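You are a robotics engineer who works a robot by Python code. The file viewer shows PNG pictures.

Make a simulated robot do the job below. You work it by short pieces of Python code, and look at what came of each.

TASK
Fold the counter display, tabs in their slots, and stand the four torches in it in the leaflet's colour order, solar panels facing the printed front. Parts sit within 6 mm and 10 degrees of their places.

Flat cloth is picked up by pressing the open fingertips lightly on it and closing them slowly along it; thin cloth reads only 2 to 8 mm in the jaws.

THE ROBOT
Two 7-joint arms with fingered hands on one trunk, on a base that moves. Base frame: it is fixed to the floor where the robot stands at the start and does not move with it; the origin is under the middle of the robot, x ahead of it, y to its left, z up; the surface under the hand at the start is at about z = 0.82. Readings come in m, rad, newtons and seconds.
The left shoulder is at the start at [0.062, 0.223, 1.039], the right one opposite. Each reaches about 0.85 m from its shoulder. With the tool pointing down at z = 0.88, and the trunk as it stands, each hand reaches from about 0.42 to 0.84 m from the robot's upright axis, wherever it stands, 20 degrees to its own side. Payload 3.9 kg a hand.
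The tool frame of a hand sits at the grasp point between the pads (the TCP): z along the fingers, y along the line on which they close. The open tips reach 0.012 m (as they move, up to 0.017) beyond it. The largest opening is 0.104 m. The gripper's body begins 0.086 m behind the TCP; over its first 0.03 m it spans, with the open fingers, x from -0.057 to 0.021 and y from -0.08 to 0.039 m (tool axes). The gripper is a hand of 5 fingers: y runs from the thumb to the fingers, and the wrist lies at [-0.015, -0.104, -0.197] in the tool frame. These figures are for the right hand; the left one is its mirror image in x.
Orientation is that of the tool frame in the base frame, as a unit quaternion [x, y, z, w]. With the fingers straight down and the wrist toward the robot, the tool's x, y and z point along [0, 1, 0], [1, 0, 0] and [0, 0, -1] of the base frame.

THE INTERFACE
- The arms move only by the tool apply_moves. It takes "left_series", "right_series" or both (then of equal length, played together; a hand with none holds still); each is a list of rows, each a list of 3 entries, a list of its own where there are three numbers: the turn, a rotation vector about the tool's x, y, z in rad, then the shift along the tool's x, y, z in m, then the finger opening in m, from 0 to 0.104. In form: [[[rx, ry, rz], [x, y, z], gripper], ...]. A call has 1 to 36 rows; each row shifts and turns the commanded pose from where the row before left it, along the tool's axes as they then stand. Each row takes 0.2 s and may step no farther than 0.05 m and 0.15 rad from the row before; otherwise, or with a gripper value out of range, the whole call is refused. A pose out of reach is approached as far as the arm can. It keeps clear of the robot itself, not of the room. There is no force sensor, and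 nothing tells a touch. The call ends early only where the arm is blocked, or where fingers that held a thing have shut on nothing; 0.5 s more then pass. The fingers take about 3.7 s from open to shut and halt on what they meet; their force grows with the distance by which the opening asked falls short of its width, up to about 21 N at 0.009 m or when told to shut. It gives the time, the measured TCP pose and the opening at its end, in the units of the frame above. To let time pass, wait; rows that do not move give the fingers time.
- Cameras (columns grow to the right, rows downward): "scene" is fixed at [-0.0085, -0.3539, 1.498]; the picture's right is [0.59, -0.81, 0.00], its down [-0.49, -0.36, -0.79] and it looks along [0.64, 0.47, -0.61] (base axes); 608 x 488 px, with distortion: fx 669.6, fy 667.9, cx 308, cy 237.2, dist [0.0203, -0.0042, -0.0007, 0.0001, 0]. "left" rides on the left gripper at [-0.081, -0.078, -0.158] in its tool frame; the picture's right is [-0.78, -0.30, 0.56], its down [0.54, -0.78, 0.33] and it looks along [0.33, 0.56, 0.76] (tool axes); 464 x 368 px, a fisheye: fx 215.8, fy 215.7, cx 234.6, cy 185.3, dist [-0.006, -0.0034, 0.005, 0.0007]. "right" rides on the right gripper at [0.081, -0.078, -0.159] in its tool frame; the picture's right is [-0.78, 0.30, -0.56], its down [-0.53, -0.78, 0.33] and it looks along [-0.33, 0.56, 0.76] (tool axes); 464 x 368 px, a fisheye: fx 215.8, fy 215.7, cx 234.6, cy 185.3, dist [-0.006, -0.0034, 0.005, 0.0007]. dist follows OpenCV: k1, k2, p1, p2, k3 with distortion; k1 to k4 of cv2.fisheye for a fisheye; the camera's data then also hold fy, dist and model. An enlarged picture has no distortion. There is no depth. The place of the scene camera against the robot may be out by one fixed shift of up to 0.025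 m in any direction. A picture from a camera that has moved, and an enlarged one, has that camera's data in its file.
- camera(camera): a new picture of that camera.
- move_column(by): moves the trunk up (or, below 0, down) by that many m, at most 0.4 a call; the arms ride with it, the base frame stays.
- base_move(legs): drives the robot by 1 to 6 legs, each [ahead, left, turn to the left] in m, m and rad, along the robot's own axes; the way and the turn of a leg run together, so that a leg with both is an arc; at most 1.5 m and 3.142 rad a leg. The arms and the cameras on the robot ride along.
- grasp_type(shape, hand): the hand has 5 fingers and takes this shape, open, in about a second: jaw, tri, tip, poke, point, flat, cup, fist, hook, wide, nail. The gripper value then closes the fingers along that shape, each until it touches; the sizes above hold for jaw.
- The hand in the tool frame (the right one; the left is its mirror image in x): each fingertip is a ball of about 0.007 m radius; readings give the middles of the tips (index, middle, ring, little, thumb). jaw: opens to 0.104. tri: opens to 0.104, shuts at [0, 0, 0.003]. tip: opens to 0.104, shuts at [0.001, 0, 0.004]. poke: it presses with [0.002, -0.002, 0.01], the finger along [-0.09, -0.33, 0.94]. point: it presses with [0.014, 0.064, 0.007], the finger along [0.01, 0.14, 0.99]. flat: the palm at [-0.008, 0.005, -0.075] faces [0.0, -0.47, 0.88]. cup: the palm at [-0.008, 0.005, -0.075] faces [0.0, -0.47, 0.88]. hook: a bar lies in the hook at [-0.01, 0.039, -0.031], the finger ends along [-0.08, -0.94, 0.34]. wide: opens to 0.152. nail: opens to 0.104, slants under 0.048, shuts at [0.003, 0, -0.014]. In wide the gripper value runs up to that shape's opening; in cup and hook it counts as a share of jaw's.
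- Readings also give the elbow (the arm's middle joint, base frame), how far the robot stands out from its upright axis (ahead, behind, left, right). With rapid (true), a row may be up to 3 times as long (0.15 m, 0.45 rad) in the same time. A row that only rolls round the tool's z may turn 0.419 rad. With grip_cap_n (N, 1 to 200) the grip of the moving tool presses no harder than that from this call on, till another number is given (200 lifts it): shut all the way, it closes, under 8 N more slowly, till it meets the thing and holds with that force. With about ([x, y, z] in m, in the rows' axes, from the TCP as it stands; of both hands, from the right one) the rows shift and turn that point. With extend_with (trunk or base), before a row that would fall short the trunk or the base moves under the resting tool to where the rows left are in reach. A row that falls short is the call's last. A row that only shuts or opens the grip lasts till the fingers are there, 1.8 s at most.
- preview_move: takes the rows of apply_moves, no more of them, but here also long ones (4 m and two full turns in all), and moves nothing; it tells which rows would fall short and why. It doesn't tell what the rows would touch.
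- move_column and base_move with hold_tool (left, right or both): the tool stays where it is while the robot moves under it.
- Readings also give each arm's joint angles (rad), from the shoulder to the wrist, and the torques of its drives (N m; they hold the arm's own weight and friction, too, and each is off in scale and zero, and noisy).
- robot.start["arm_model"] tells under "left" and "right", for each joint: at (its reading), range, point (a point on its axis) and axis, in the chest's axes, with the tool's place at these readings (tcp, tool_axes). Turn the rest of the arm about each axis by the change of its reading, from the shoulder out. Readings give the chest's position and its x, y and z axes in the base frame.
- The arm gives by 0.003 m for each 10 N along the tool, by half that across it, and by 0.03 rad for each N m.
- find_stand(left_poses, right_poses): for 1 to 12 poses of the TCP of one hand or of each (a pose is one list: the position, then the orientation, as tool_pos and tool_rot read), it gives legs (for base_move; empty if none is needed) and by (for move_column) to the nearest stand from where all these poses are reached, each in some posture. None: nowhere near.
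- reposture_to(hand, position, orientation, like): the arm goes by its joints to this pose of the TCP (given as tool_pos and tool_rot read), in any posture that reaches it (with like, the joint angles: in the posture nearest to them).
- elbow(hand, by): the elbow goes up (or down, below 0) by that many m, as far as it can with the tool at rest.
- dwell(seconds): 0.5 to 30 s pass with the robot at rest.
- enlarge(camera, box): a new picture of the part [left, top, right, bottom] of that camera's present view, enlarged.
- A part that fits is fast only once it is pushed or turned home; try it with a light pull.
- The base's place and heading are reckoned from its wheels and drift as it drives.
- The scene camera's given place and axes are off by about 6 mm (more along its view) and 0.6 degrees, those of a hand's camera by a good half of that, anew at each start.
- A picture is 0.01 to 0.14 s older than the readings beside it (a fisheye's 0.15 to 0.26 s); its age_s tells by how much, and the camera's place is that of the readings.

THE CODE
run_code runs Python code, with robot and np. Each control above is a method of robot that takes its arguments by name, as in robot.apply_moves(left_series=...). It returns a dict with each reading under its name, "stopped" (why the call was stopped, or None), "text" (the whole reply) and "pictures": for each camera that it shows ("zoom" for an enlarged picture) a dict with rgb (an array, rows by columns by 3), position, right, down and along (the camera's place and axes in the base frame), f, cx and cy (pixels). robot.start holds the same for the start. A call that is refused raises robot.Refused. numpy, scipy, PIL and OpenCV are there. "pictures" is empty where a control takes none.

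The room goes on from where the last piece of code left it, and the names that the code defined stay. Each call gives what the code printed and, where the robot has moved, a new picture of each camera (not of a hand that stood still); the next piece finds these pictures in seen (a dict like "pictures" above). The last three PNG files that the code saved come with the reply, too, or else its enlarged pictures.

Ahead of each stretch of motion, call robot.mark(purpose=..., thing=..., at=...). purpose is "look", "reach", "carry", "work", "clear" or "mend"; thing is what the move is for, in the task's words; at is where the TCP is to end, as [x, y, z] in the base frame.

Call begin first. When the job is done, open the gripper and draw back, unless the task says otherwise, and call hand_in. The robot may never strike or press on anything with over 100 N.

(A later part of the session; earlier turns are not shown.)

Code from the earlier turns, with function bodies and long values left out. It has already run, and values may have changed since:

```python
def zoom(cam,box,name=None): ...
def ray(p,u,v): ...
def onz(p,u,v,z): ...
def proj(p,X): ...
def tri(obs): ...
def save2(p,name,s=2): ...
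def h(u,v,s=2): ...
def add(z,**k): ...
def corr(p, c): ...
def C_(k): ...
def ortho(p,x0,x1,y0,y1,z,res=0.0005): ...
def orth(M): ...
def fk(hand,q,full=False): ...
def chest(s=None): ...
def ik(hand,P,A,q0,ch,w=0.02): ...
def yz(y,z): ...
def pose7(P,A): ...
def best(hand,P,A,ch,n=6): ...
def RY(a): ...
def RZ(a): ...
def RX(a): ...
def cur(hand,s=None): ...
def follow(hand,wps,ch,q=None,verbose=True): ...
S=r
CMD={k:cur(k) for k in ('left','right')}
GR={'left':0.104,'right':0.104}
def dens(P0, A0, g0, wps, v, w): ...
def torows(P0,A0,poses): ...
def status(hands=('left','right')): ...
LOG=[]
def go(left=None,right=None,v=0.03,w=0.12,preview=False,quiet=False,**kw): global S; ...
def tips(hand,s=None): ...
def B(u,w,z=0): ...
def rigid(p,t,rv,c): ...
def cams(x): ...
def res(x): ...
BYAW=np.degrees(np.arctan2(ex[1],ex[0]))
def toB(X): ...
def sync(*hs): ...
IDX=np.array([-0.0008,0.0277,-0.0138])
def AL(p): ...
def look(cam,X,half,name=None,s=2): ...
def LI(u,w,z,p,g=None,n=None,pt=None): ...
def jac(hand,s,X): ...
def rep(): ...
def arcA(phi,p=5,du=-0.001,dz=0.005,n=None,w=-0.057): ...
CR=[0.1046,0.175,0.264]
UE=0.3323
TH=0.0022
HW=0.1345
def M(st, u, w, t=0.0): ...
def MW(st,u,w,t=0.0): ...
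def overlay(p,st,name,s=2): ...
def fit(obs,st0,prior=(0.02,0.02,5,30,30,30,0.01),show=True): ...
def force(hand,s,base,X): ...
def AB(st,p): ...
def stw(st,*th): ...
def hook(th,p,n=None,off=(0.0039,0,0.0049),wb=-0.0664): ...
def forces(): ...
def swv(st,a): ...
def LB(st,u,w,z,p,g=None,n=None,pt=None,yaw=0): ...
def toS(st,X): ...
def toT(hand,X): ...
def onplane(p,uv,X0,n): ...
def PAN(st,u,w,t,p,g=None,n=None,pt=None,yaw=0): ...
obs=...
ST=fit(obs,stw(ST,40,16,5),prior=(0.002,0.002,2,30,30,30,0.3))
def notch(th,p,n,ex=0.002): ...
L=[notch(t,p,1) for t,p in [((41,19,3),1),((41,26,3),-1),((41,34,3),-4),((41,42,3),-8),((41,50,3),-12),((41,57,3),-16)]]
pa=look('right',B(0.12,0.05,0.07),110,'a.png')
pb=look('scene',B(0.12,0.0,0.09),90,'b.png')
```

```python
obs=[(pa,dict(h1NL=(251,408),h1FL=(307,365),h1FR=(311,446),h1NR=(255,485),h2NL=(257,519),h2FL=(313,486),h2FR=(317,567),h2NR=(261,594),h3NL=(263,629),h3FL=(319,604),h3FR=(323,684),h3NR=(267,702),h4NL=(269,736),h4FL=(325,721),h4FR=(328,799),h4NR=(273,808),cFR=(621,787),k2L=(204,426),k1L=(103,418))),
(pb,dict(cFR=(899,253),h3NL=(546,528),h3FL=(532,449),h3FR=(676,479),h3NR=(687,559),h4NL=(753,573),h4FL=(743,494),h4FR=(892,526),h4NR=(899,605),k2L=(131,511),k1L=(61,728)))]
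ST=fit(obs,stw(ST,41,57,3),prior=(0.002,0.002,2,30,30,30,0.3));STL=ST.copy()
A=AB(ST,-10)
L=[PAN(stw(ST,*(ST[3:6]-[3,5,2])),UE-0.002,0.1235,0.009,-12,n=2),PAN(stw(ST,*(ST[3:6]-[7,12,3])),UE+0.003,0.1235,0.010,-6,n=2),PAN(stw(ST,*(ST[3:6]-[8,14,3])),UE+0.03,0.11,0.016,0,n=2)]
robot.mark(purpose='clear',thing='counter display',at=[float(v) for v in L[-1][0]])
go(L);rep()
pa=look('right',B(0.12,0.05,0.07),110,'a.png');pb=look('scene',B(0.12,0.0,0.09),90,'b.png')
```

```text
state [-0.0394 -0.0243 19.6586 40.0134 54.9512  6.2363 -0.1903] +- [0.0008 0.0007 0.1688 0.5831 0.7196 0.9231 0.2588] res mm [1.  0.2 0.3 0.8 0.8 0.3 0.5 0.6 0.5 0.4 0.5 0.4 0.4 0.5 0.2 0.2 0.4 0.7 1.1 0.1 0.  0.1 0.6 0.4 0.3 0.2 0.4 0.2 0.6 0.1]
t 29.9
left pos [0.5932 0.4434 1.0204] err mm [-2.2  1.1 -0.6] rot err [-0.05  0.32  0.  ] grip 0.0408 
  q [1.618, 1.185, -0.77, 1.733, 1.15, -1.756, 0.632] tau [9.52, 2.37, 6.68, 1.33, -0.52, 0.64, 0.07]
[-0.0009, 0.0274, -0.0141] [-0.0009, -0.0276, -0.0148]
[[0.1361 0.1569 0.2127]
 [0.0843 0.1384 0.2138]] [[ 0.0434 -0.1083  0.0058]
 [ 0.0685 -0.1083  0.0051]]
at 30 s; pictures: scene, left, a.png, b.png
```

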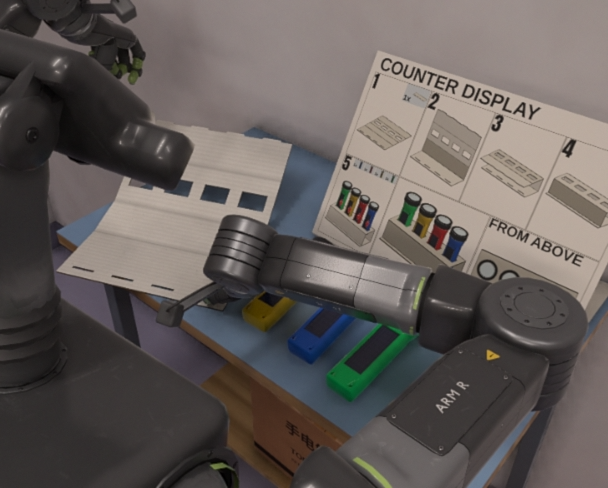

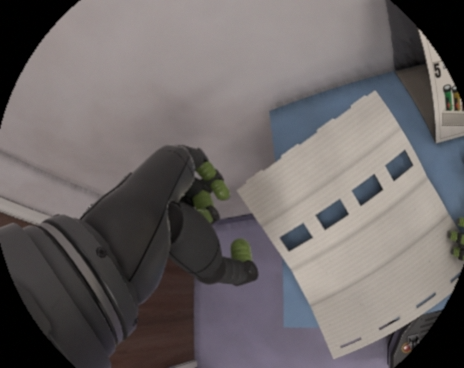

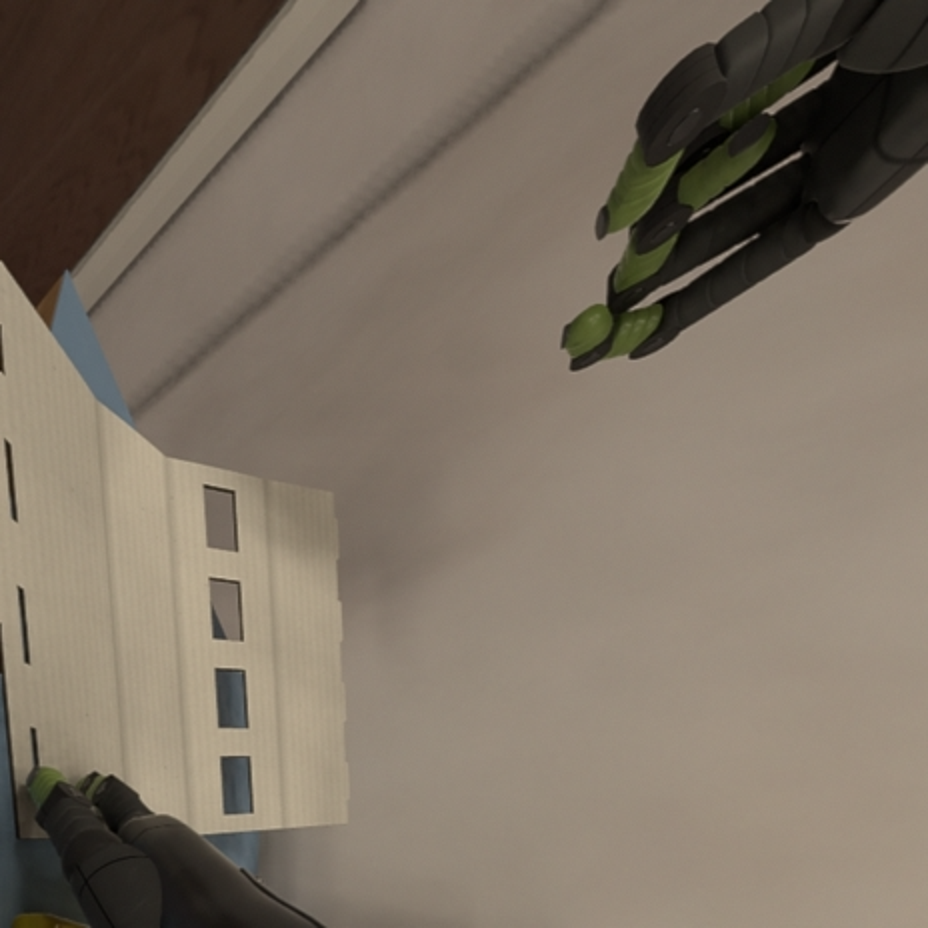

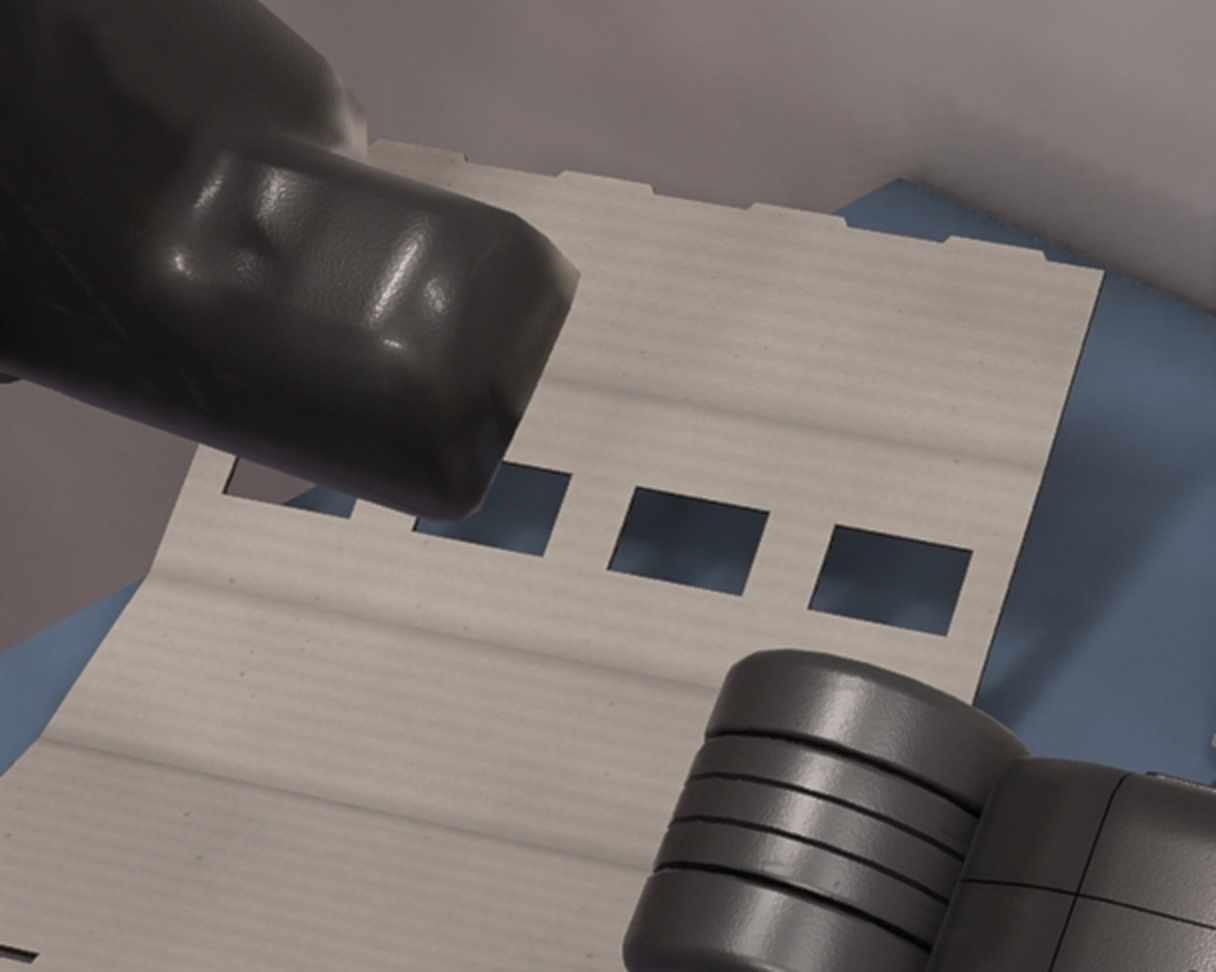

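```python
obs=[(pa,dict(h1NL=(202,484),h1FL=(236,490),h1FR=(239,552),h1NR=(206,548),h2NL=(208,577),h2FL=(241,580),h2FR=(244,641),h2NR=(212,639),h3NL=(214,667),h3FL=(246,669),h3FR=(249,729),h3NR=(218,728),h4NL=(220,755),h4FL=(251,756),h4FR=(254,814),h4NR=(224,815),cFR=(347,823),cFL=(332,492),k2L=(165,456),k1L=(97,400))),
(pb,dict(cFR=(1103,269),h1NL=(221,494),h1NR=(350,519),h2NR=(543,557),h3NL=(607,570),h3FL=(636,485),h3FR=(770,511),h3NR=(742,596),h4NL=(807,609),h4FL=(835,523),h4FR=(974,550),h4NR=(946,636),k2L=(146,576),k1L=(43,735)))]
ST=fit(obs,stw(ST,12,25,0),prior=(0.002,0.002,2,30,30,30,0.3));print(STL)
```

```text
state [-0.0409 -0.026  21.731  11.0731 22.3012 -1.8307 -0.0708] +- [0.0007 0.0008 0.1211 0.5304 0.7285 0.8707 0.2561] res mm [0.5 0.8 0.5 0.6 0.5 0.5 0.2 0.4 0.8 0.3 0.8 0.2 1.1 0.3 0.8 0.2 0.2 0.2 0.9 1.  0.6 0.4 0.1 0.  0.2 0.3 0.3 0.1 0.3 0.1 0.6 0.2 1.6 1.1]
[-0.0394 -0.0243 19.6586 40.0134 54.9512  6.2363 -0.1903]
at 30 s; pictures: none, as the robot has not moved
```

```python
Z0=np.zeros(3)
E=M(ST,UE,0);print(E,toS(ST,MW(ST,UE,0)))
eu,_,ez=toS(ST,MW(ST,UE,0))
FC=np.array([0,0.036,-0.026])  # inner side of the fingers at 0.06 opening
L=[LB(ST,eu+0.02,0.0,ez+0.05,15,0.065,n=5,pt=FC),LB(ST,eu+0.022,0.0,ez+0.015,15,0.06,n=2,pt=FC),LB(ST,eu+0.012,0.0,ez+0.002,15,0.06,n=2,pt=FC)]
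robot.mark(purpose='reach',thing='counter display',at=[float(v) for v in L[-1][0]])
S=robot.grasp_type(shape='jaw',hand='left');GR['left']=0.104
go(L);print(S['left_fingertips'],'\n',toS(ST,tips('left')))
pa=look('right',tips('left')[0],50,'a.png');pb=look('scene',tips('left')[0],60,'b.png');pc=look('left',tips('left')[0],55,'c.png')
```

```text
[0.2431 0.0872 0.0977] [ 0.3058 -0.      0.0977]
t 33.2
left pos [0.6936 0.3653 0.9073] err mm [-1.9 -1.   1.8] rot err [0.2  0.2  0.12] grip 0.0591 
  q [1.58, 0.792, -0.942, 1.299, 1.025, -1.714, 0.658] tau [14.54, 1.42, 6.61, 2.57, -0.3, 0.3, 0.11]
[[-0.0055, 0.0371, 0.0038], [0.011, 0.036, 0.0043], [0.0274, 0.0378, 0.0003], [0.0421, 0.0392, -0.0119], [0.0004, -0.0373, 0.0028]] 
 [[ 0.309  -0.0057  0.0723]
 [ 0.3077  0.0108  0.0722]
 [ 0.3105  0.0272  0.0757]
 [ 0.315   0.0418  0.0871]
 [ 0.2374 -0.      0.0927]]
at 33 s; pictures: scene, left, a.png, b.png, c.png
```

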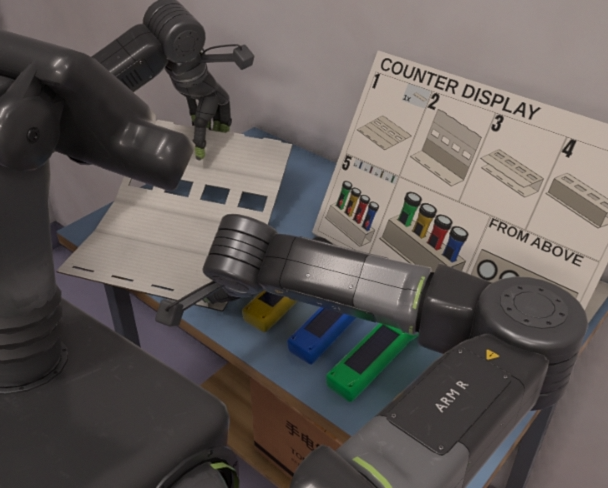

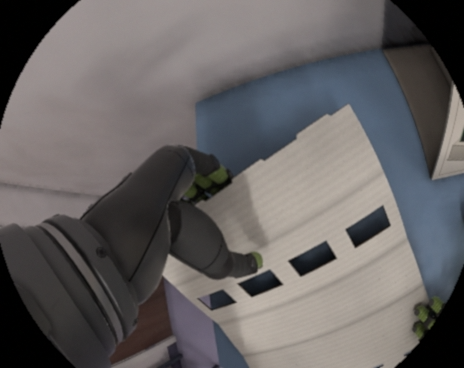

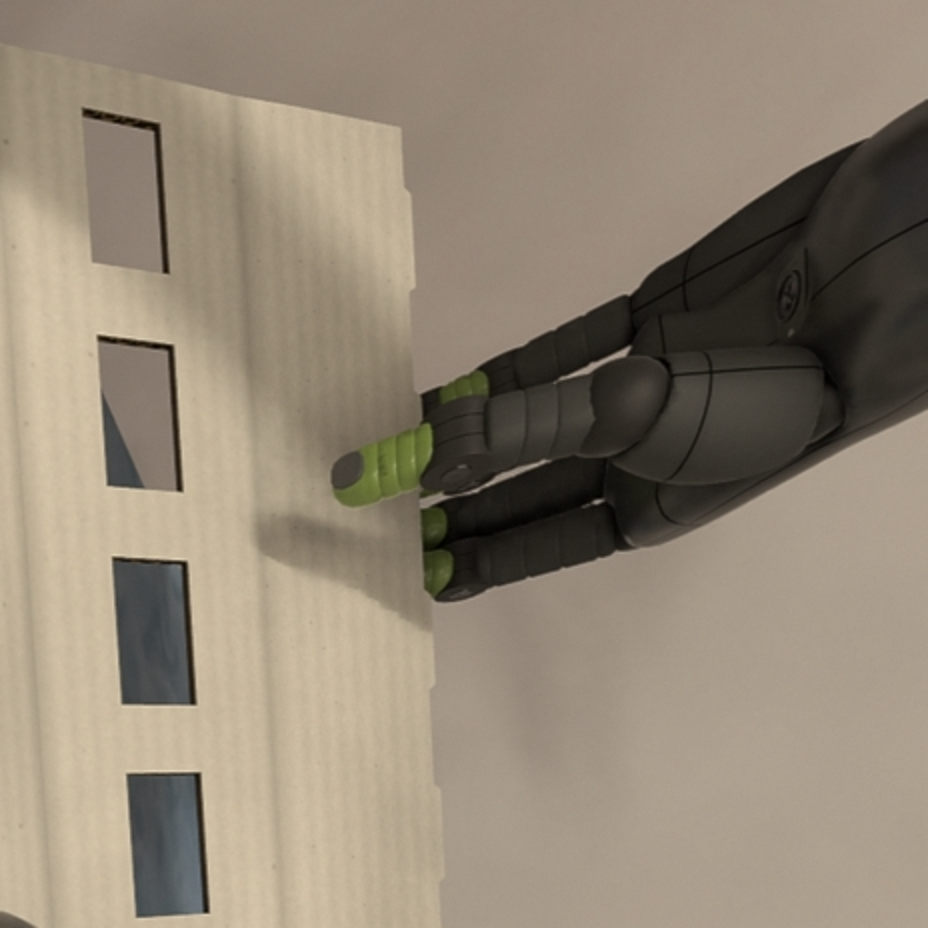

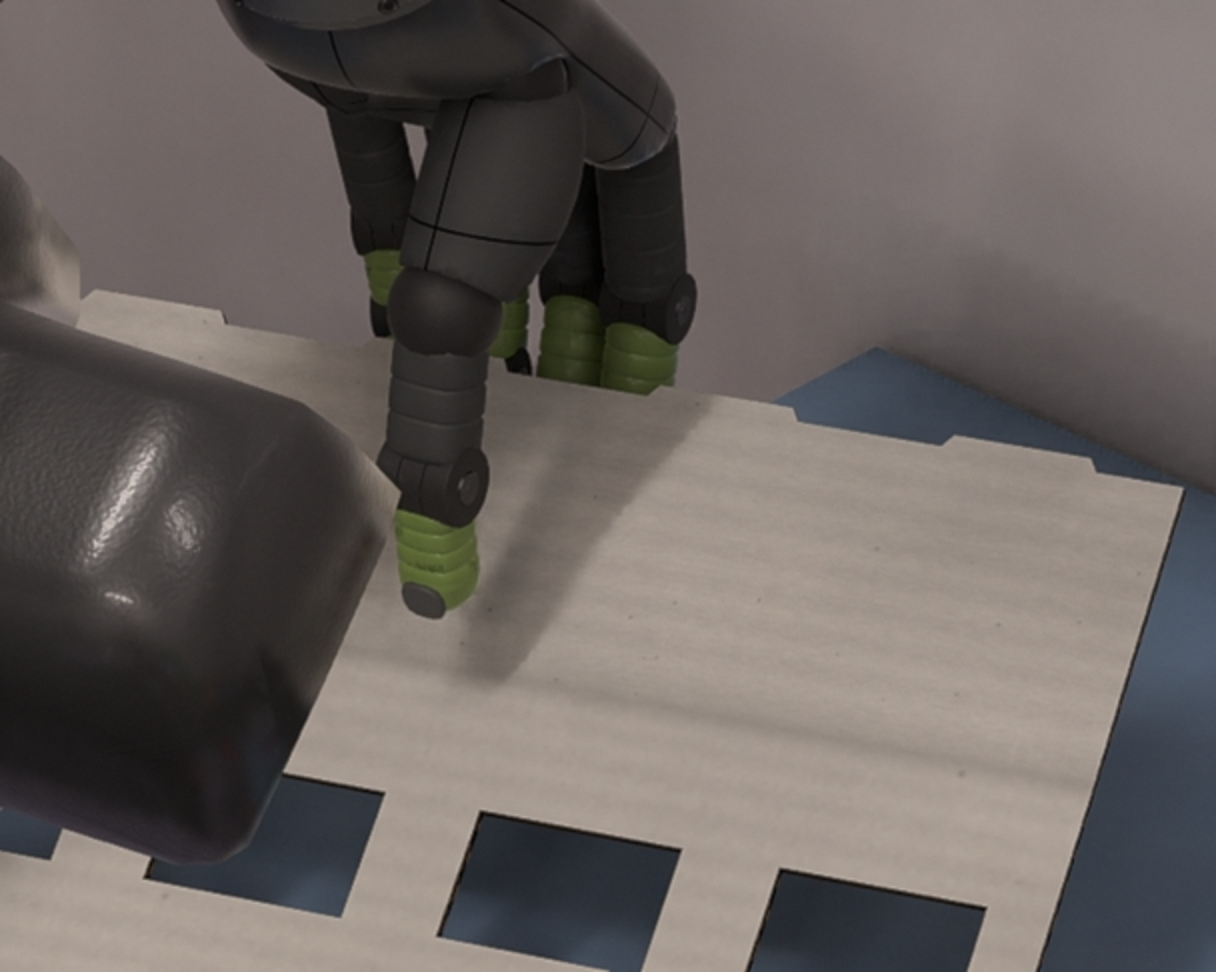

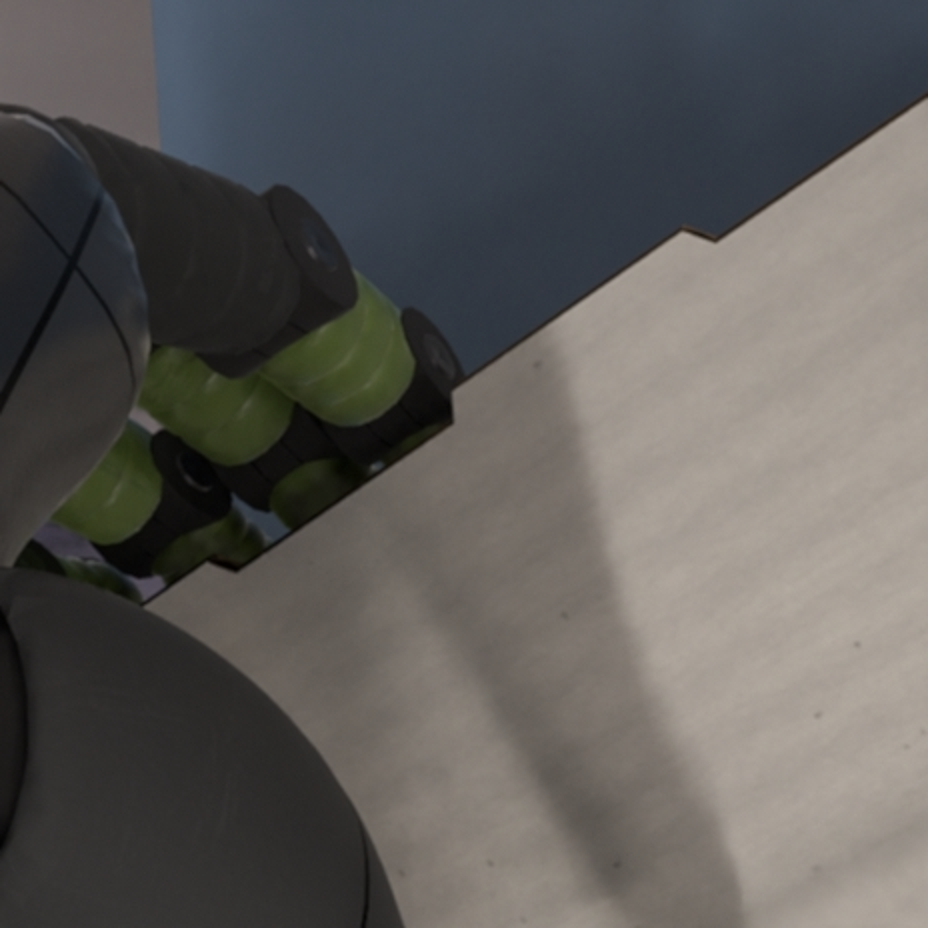

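```python
PP=np.array([0,0,0.003]);UP=UE-0.029
L=[LB(ST,0.269,0.0,0.084,15,0.05,n=2,pt=Z0),PAN(stw(ST,17,28,2),UP,0,TH/2,15,0.0,n=9,pt=PP),(None,None,0.0,2)]
robot.mark(purpose='reach',thing='counter display',at=[float(v) for v in L[1][0]])
go(L,grip_cap_n=15);print(S['left_fingertips'],'\n',toS(ST,tips('left')))
pa=look('right',B(0.15,0.05,0.05),100,'a.png');pb=look('scene',B(0.16,0.0,0.07),90,'b.png');pc=look('left',tips('left')[0],55,'c.png')
```

```text
t 36.4
left pos [0.6806 0.3612 0.9353] err mm [-1.8 -0.6 -0.4] rot err [ 0.05  0.41 -0.12] grip 0.0127 
  q [1.62, 0.798, -0.92, 1.339, 1.045, -1.791, 0.674] tau [15.98, 1.9, 6.84, 1.57, -0.97, 0.66, 0.05]
[[-0.0057, 0.0096, 0.0021], [0.0102, 0.011, 0.0024], [0.0269, 0.012, 0.0008], [0.0416, 0.018, -0.0125], [-0.0013, -0.0049, 0.0006]] 
 [[ 0.2692 -0.0057  0.1091]
 [ 0.2705  0.0102  0.1085]
 [ 0.2719  0.0269  0.1098]
 [ 0.2813  0.0416  0.1211]
 [ 0.2556 -0.0013  0.1144]]
at 36 s; pictures: scene, left, a.png, b.png, c.png
```

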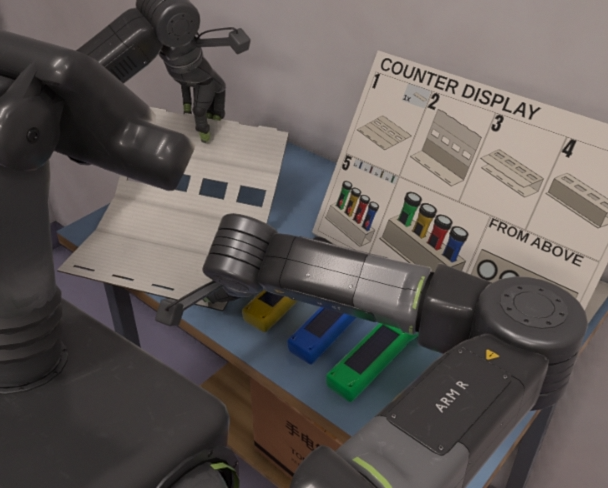

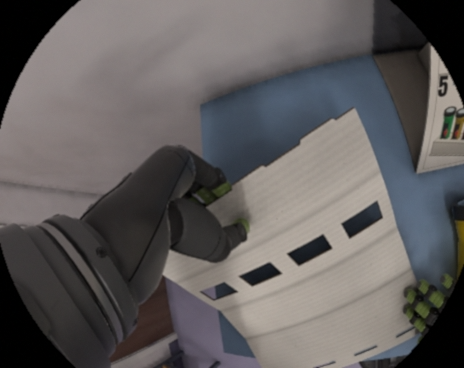

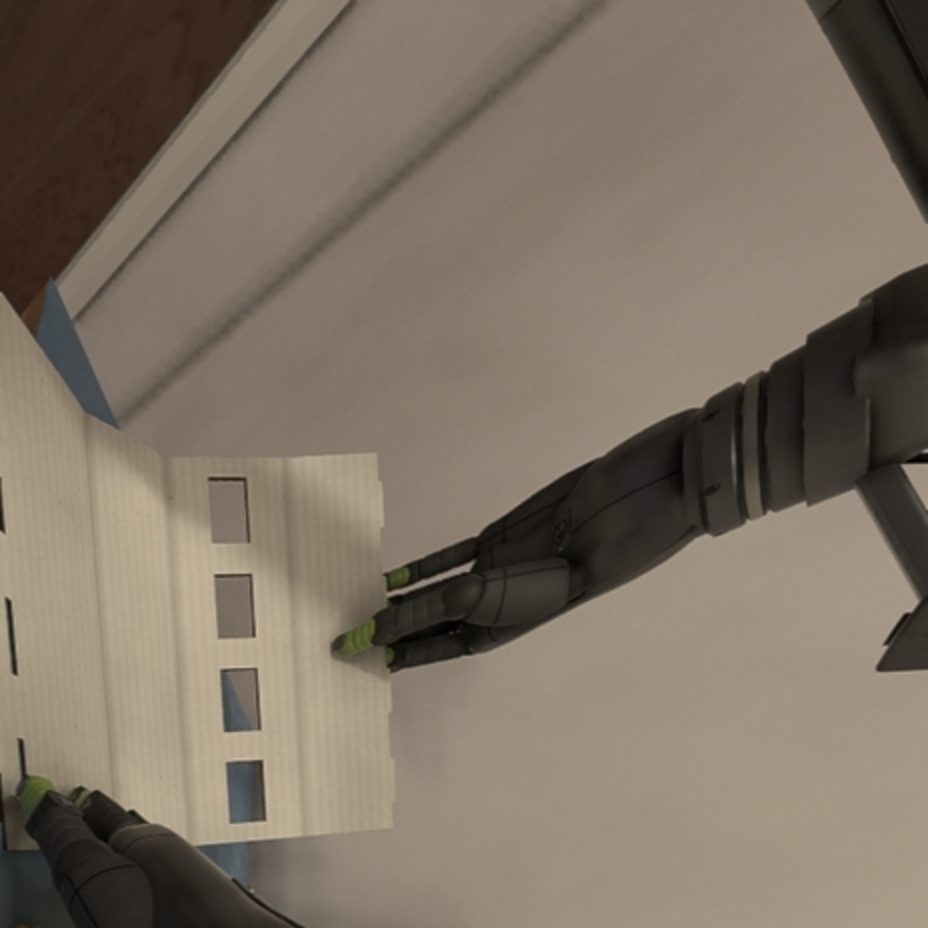

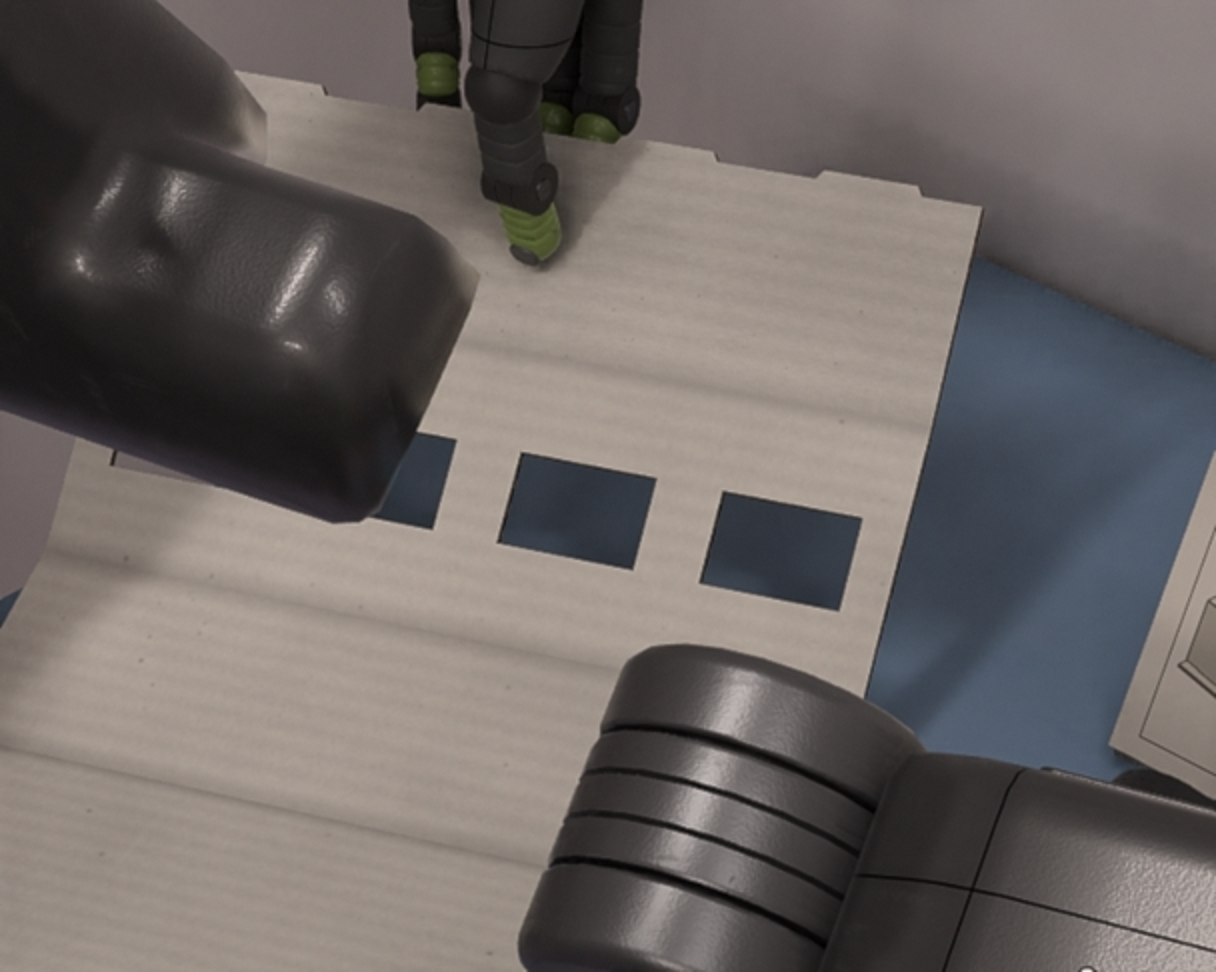

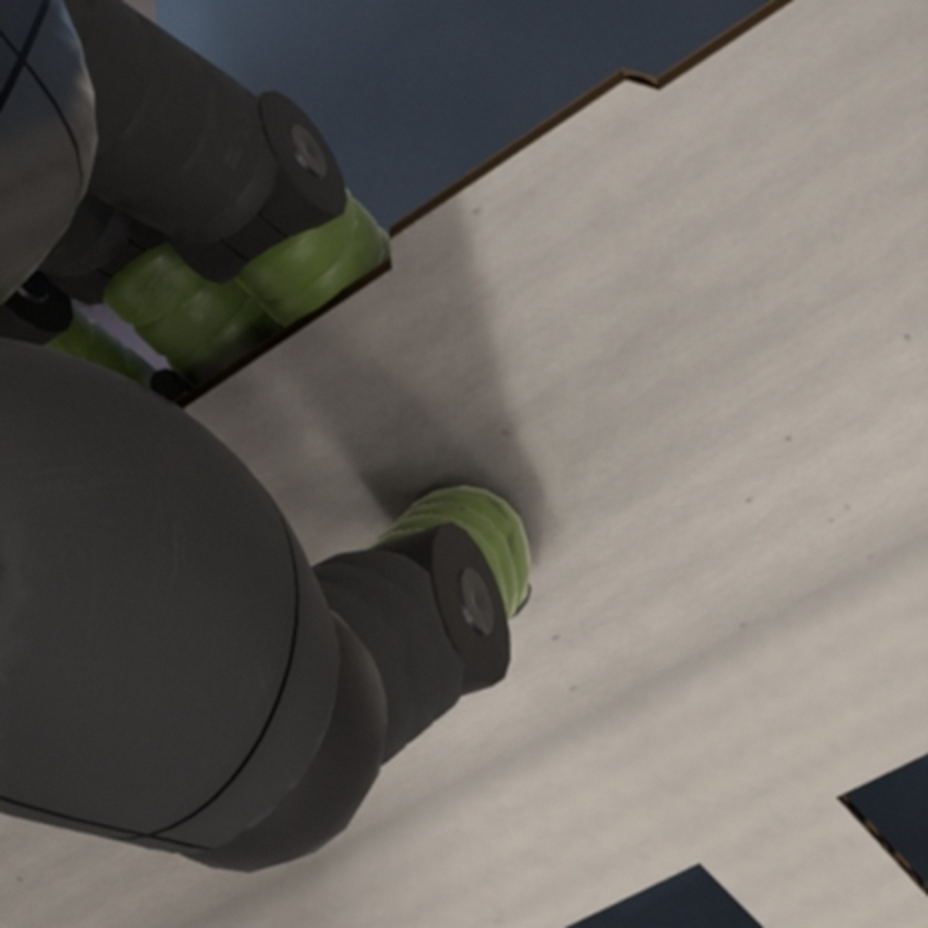

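```python
obs=[(pa,dict(h1NL=(207,477),h1FL=(247,476),h1FR=(251,543),h1NR=(211,543),h2NL=(214,574),h2FL=(253,573),h2FR=(257,638),h2NR=(218,639),h3NL=(220,668),h3FL=(258,667),h3FR=(262,730),h3NR=(224,732),h4NL=(226,761),h4FL=(264,759),h4FR=(267,821),h4NR=(230,823),cFR=(392,828),cFL=(377,452))),
(pb,dict(cFR=(981,206),h1NL=(109,464),h2NR=(434,529),h2FR=(457,438),h3NL=(496,543),h3FL=(521,451),h3FR=(657,478),h3NR=(634,570),h4NL=(698,583),h4FL=(722,490),h4FR=(863,518),h4NR=(839,611)))]
ST=fit(obs,stw(ST,17,28,2),prior=(0.002,0.002,2,30,30,30,0.3))
def inhand(st):
    e=toT('left',MW(st,UE,0,TH/2));c=toT('left',MW(st,CR[2]+1e-6,0,TH/2));d=(e-c)/np.linalg.norm(e-c)
    print('edge',e,'c3',c,'lag',np.degrees(np.arctan2(d[1],-d[2])),'depth',(e-PP)@d);return e,d
e_,d_=inhand(ST)
def frame(st): return RZ(BYAW+st[2]),B(st[0],st[1],0)
def carry(P,A,s0,s1):
    R0,t0=frame(s0);R1,t1=frame(s1);Rr=R1@R0.T;return t1+Rr@(P-t0),Rr@A
STG=np.r_[0.004,0.012,0.0,ST[3:]]
L=[(None,None,0.0,2)]+[(*carry(*CMD['left'],ST,ST+(STG-ST)*t),0.0,1) for t in (0.08,0.22,0.4,0.6,0.78,0.92,1.0)]
PHold=CMD['right'][0].copy()
robot.mark(purpose='mend',thing='counter display',at=[float(v) for v in L[-1][0]])
go(L,[(PHold+[0,0,0.017],None,None,2)])
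pa=look('right',B(0.12,0.02,0.03),100,'a.png');pb=look('scene',B(0.16,0.0,0.06),105,'b.png');pc=look('left',B(0.12,-0.1,0),70,'c.png')
```

```text
state [-0.0404 -0.0254 21.1097 18.9886 25.4029  0.7392  0.0104] +- [0.0008 0.0008 0.147  1.1377 1.3436 1.2223 0.2988] res mm [0.7 0.2 0.9 0.8 0.2 0.5 1.1 0.3 0.8 0.1 0.4 0.1 0.7 0.5 0.5 0.3 0.4 0.2 0.3 0.5 0.3 0.5 0.5 0.2 0.3 0.4 0.5 0.2 0.4 0.2]
edge [-0.0026  0.0173 -0.0243] c3 [-0.0023 -0.0163  0.0352] lag 29.48578598838725 depth 0.032258498894012236
t 39.4
left pos [0.7416 0.3015 0.9347] err mm [-1.  -0.7 -1. ] rot err [ 0.07  0.61 -0.  ] grip 0.0103 
  q [1.696, 0.559, -0.949, 1.005, 1.063, -1.665, 0.271] tau [17.03, 1.17, 5.32, 3.05, -0.18, 0.46, 0.06]
right pos [0.491  0.0882 0.8313] err mm [-1.4  0.1 -0.3] rot err [ 0.01 -0.07  0.01] grip 0.0964 
  q [1.756, 0.175, -1.567, 2.0, -2.129, 1.384, -2.536] tau [16.29, 0.65, 5.03, 0.84, -1.08, -0.31, 0.01]
at 39 s; pictures: scene, right, left, a.png, b.png, c.png
```

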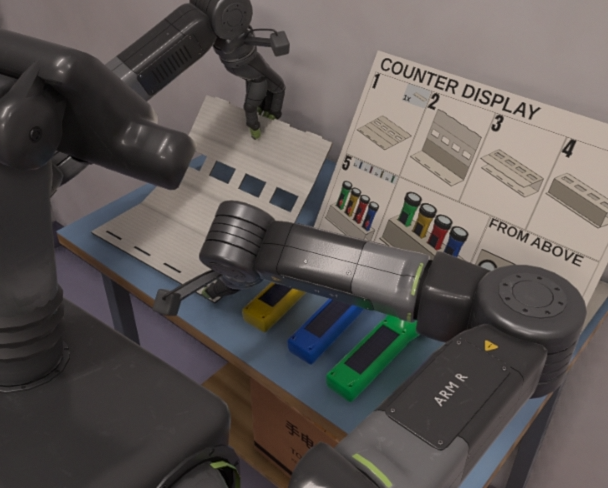

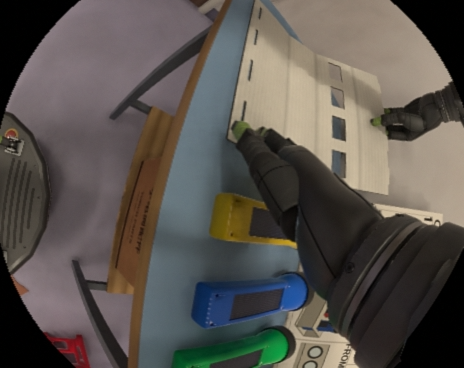

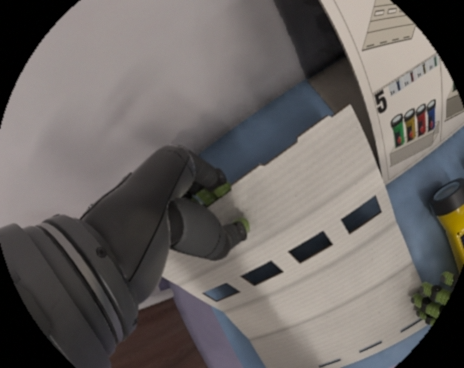

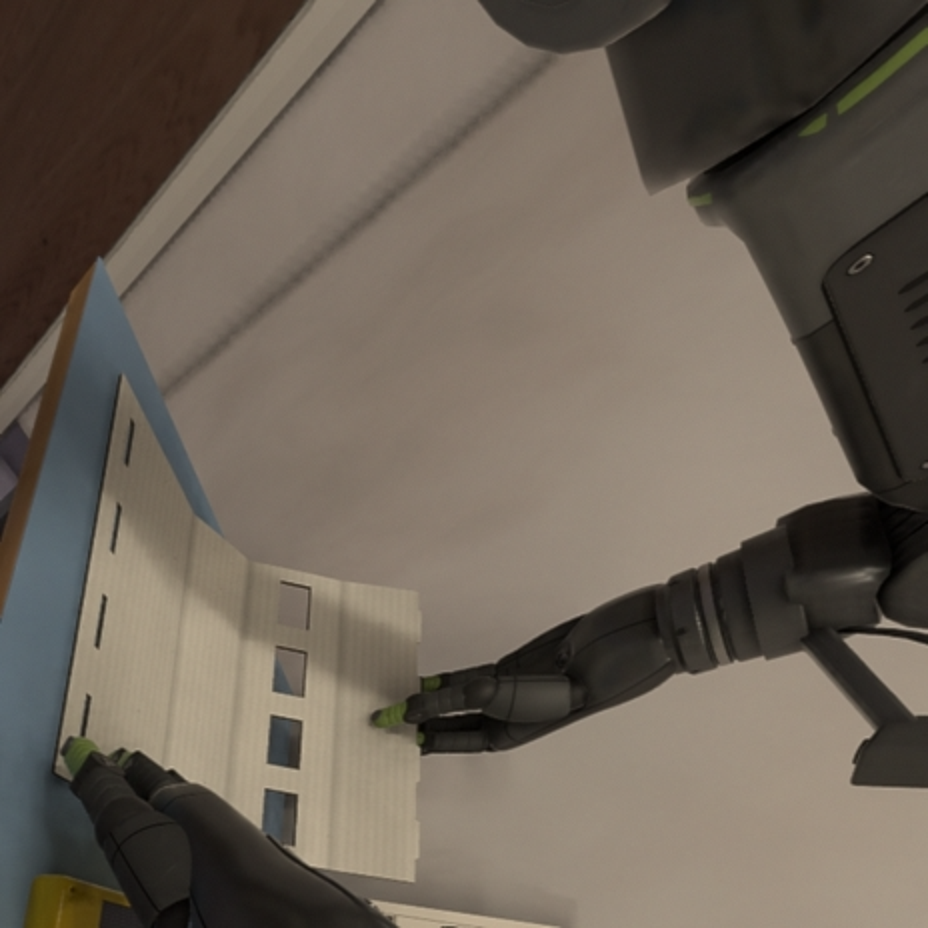

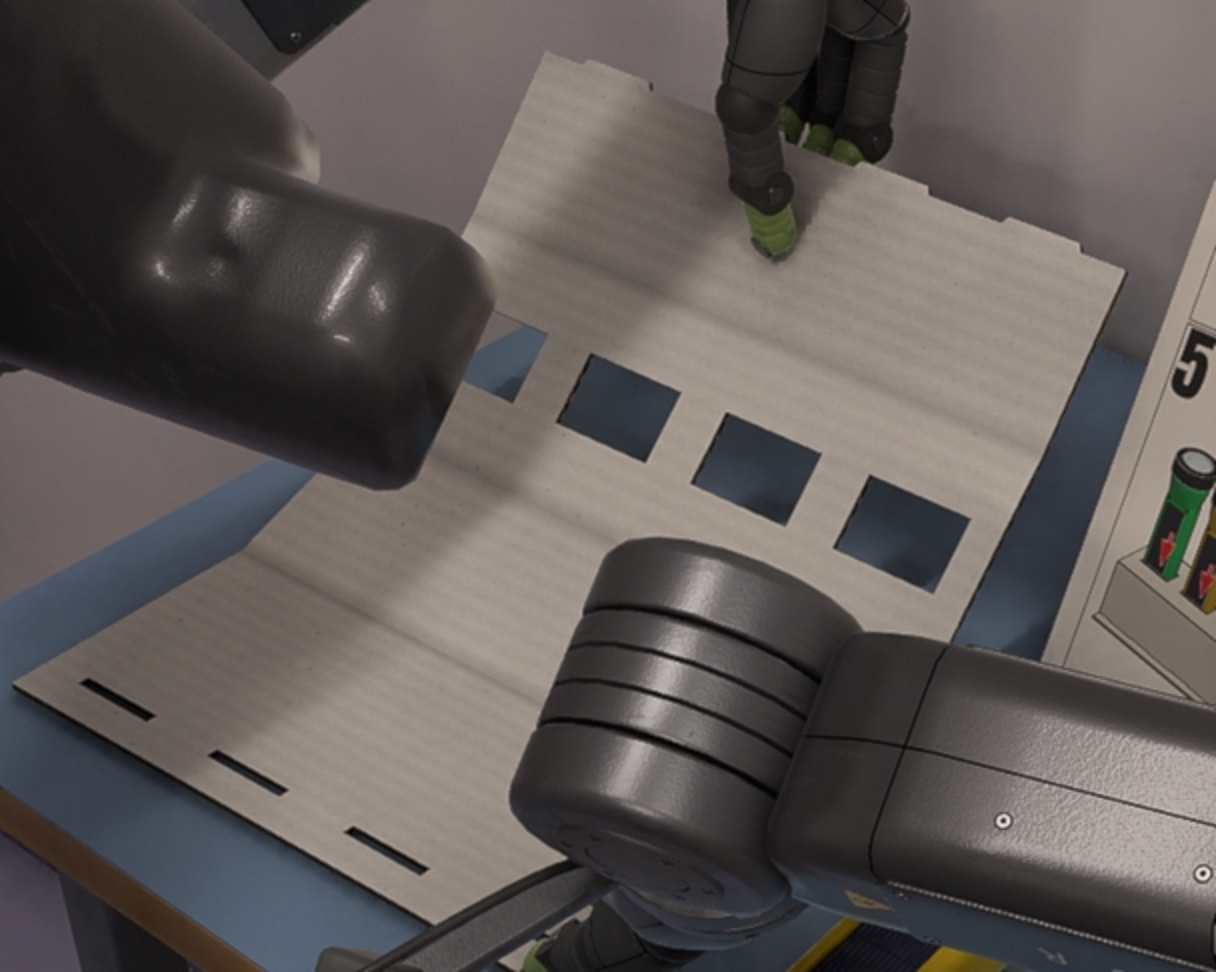

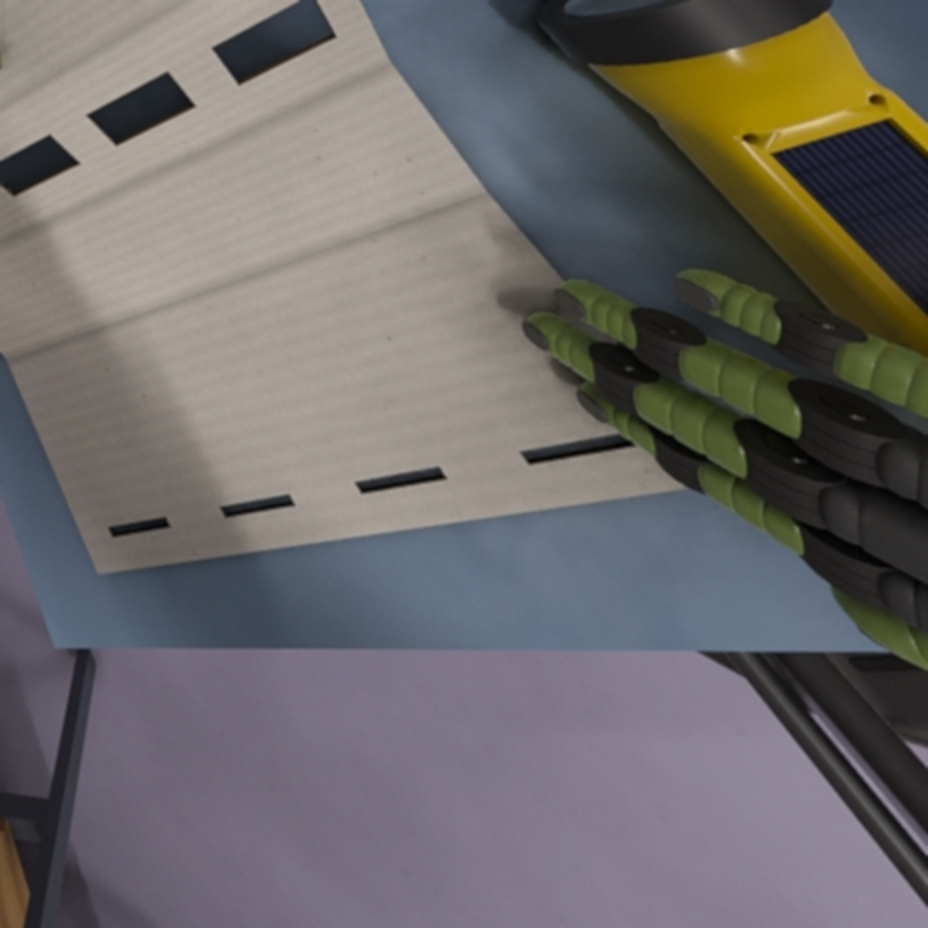

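```python
obs=[(pa,dict(cNL=(122,374),cFL=(417,592),cFR=(414,882),h1FL=(312,586),h1FR=(309,630),h2FL=(308,650),h2FR=(305,698),h3FL=(303,718),h3FR=(300,770),h3NR=(267,765),h2NR=(272,692))),
(pb,dict(cFL=(547,51),cFR=(1126,270),cNL=(13,683),h2NL=(555,422),h2FL=(591,352),h2FR=(681,392),h2NR=(646,463),h3NL=(691,483),h3FL=(726,412),h3FR=(822,453),h3NR=(787,526),h4NL=(834,547),h4FL=(869,474),h4FR=(971,519),h4NR=(935,593),s1NL=(78,684),s1FR=(156,716),s2NL=(207,756),s2FR=(289,790),s3NL=(343,832),s3FR=(429,869))),
(pc,dict(cNL=(99,574),s1NL=(112,537),s2NL=(224,517),s3NL=(361,493),s4NL=(526,464),s3FR=(440,467),h4NR=(337,37),h4NL=(240,85),h3NL=(117,145)))]
ST=fit(obs,STG,prior=(0.01,0.01,3,30,30,30,3))
e_,d_=inhand(ST)
tr=toS(ST,tips('right'));print(tr)
dh=np.array([0.0605-tr[:2,0].mean(),-HW+0.009-tr[:2,1].mean(),0]);print(dh)
PHold2=PHold+frame(ST)[0]@dh
def pin(th,p,n=1,up=None,g=0.0): return PAN(stw(ST,*th),UP if up is None else up,0.002,TH/2,p,g,n=n,pt=PP)
UP=UE-0.031;PP=np.array([0,0.002,0.002])
pathA=[((15,26,8),11),((11,26,18),5),((7,25,28),0),((4,25,38),-7),((2,24,48),-14),((1,24,57),-21),((0,23,66),-28),((0,23,75),-34),((0,22,84),-40),((0,22,93),-45)]
pathB=[((0,21,102),-49),((0,21,111),-52),((0,20,120),-54),((0,20,128),-55),((0,20,135),-55)]
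print(CMD['left'][0],pin(ST[3:6],15)[0])
go([pin(*a) for a in pathA+pathB],preview=True);
```

```text
state [ 0.0054  0.0028  2.2427 13.5483 30.8695 -0.2636  0.8966] +- [0.0006 0.0007 0.0847 2.0045 1.8568 1.1502 0.7446] res mm [1.  0.2 0.3 0.5 0.3 0.9 0.7 1.8 0.5 1.  0.1 0.3 0.3 0.6 0.7 0.4 0.3 0.3 0.1 0.5 0.4 0.3 0.3 0.3 0.6 0.5 0.5 0.6 0.1 0.3 0.4 0.4 0.5 0.1 0.4 0.4 0.6
 0.3 0.3 0.4 0.1]
edge [-0.      0.0186 -0.0224] c3 [-0.0014 -0.0148  0.0371] lag 29.33054412783589 depth 0.03129572593749954
[[ 0.0341 -0.1179  0.0121]
 [ 0.0599 -0.1178  0.0154]
 [ 0.0737 -0.1305  0.0268]
 [ 0.0809 -0.1546  0.0508]
 [-0.0131 -0.1368  0.0305]]
[ 0.0135 -0.0076  0.    ]
[0.7426 0.3022 0.9357] [0.7439 0.3028 0.9277]
15 rows; every row is in reach
left fingertips at the last pose, as now bent (base frame): [[0.711, 0.297, 0.873], [0.711, 0.314, 0.873], [0.71, 0.33, 0.875], [0.703, 0.345, 0.887], [0.701, 0.302, 0.863]]
at 39 s; pictures: scene
```

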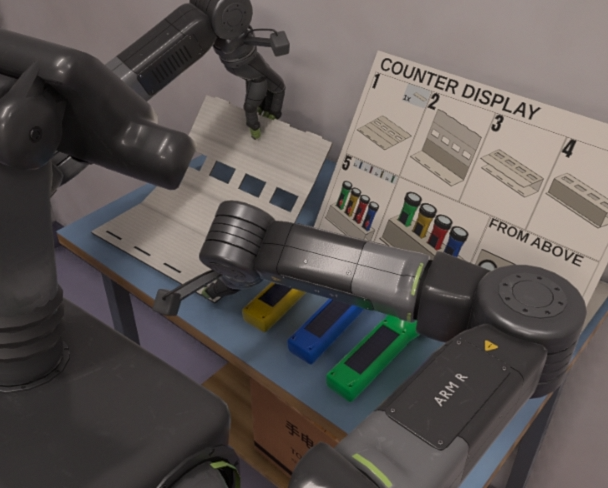

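```python
PHold2=PHold2+[0,-0.001,0]
L=[(None,None,0.0,3)]+[pin(*a) for a in pathA]
robot.mark(purpose='work',thing='counter display',at=[float(v) for v in pin(*pathB[-1])[0]])
go(L,[(PHold2+[0,0,0.015],None,None,1),(PHold2,None,None,2)],grip_cap_n=20)
print(S['left_fingertips'],toS(ST,tips('right')))
pa=look('right',B(0.15,0.02,0.03),95,'a.png');pb=look('scene',B(0.18,0.0,0.04),100,'b.png');pc=look('left',tips('left')[0],110,'c.png')
```

```text
t 42.4
left pos [0.7198 0.3031 0.8902] err mm [-1.1  0.2  2.6] rot err [ 0.14  0.03 -0.13] grip 0.0089 
  q [0.892, 1.018, -0.742, 1.955, 0.026, -0.78, 1.141] tau [8.53, 5.5, 5.74, 3.81, -0.08, 0.48, 0.15]
right pos [0.505  0.0812 0.8192] err mm [-0.9  1.8  4.6] rot err [ 2.03 -0.74 -0.06] grip 0.0002 
  q [1.721, 0.225, -1.59, 1.995, -2.189, 1.318, -2.555] tau [11.47, -0.89, 1.74, 1.5, 0.79, 0.05, -0.32]
[[-0.0048, 0.01, 0.003], [0.0102, 0.0111, 0.0031], [0.0272, 0.0116, 0.0014], [0.0426, 0.0161, -0.012], [-0.0006, -0.0033, 0.0005]] [[ 0.0491 -0.1236  0.0045]
 [ 0.0728 -0.1241  0.0059]
 [ 0.0877 -0.1382  0.0183]
 [ 0.0945 -0.1631  0.0416]
 [ 0.0008 -0.1445  0.0208]]
at 42 s; pictures: scene, right, left, a.png, b.png, c.png
```

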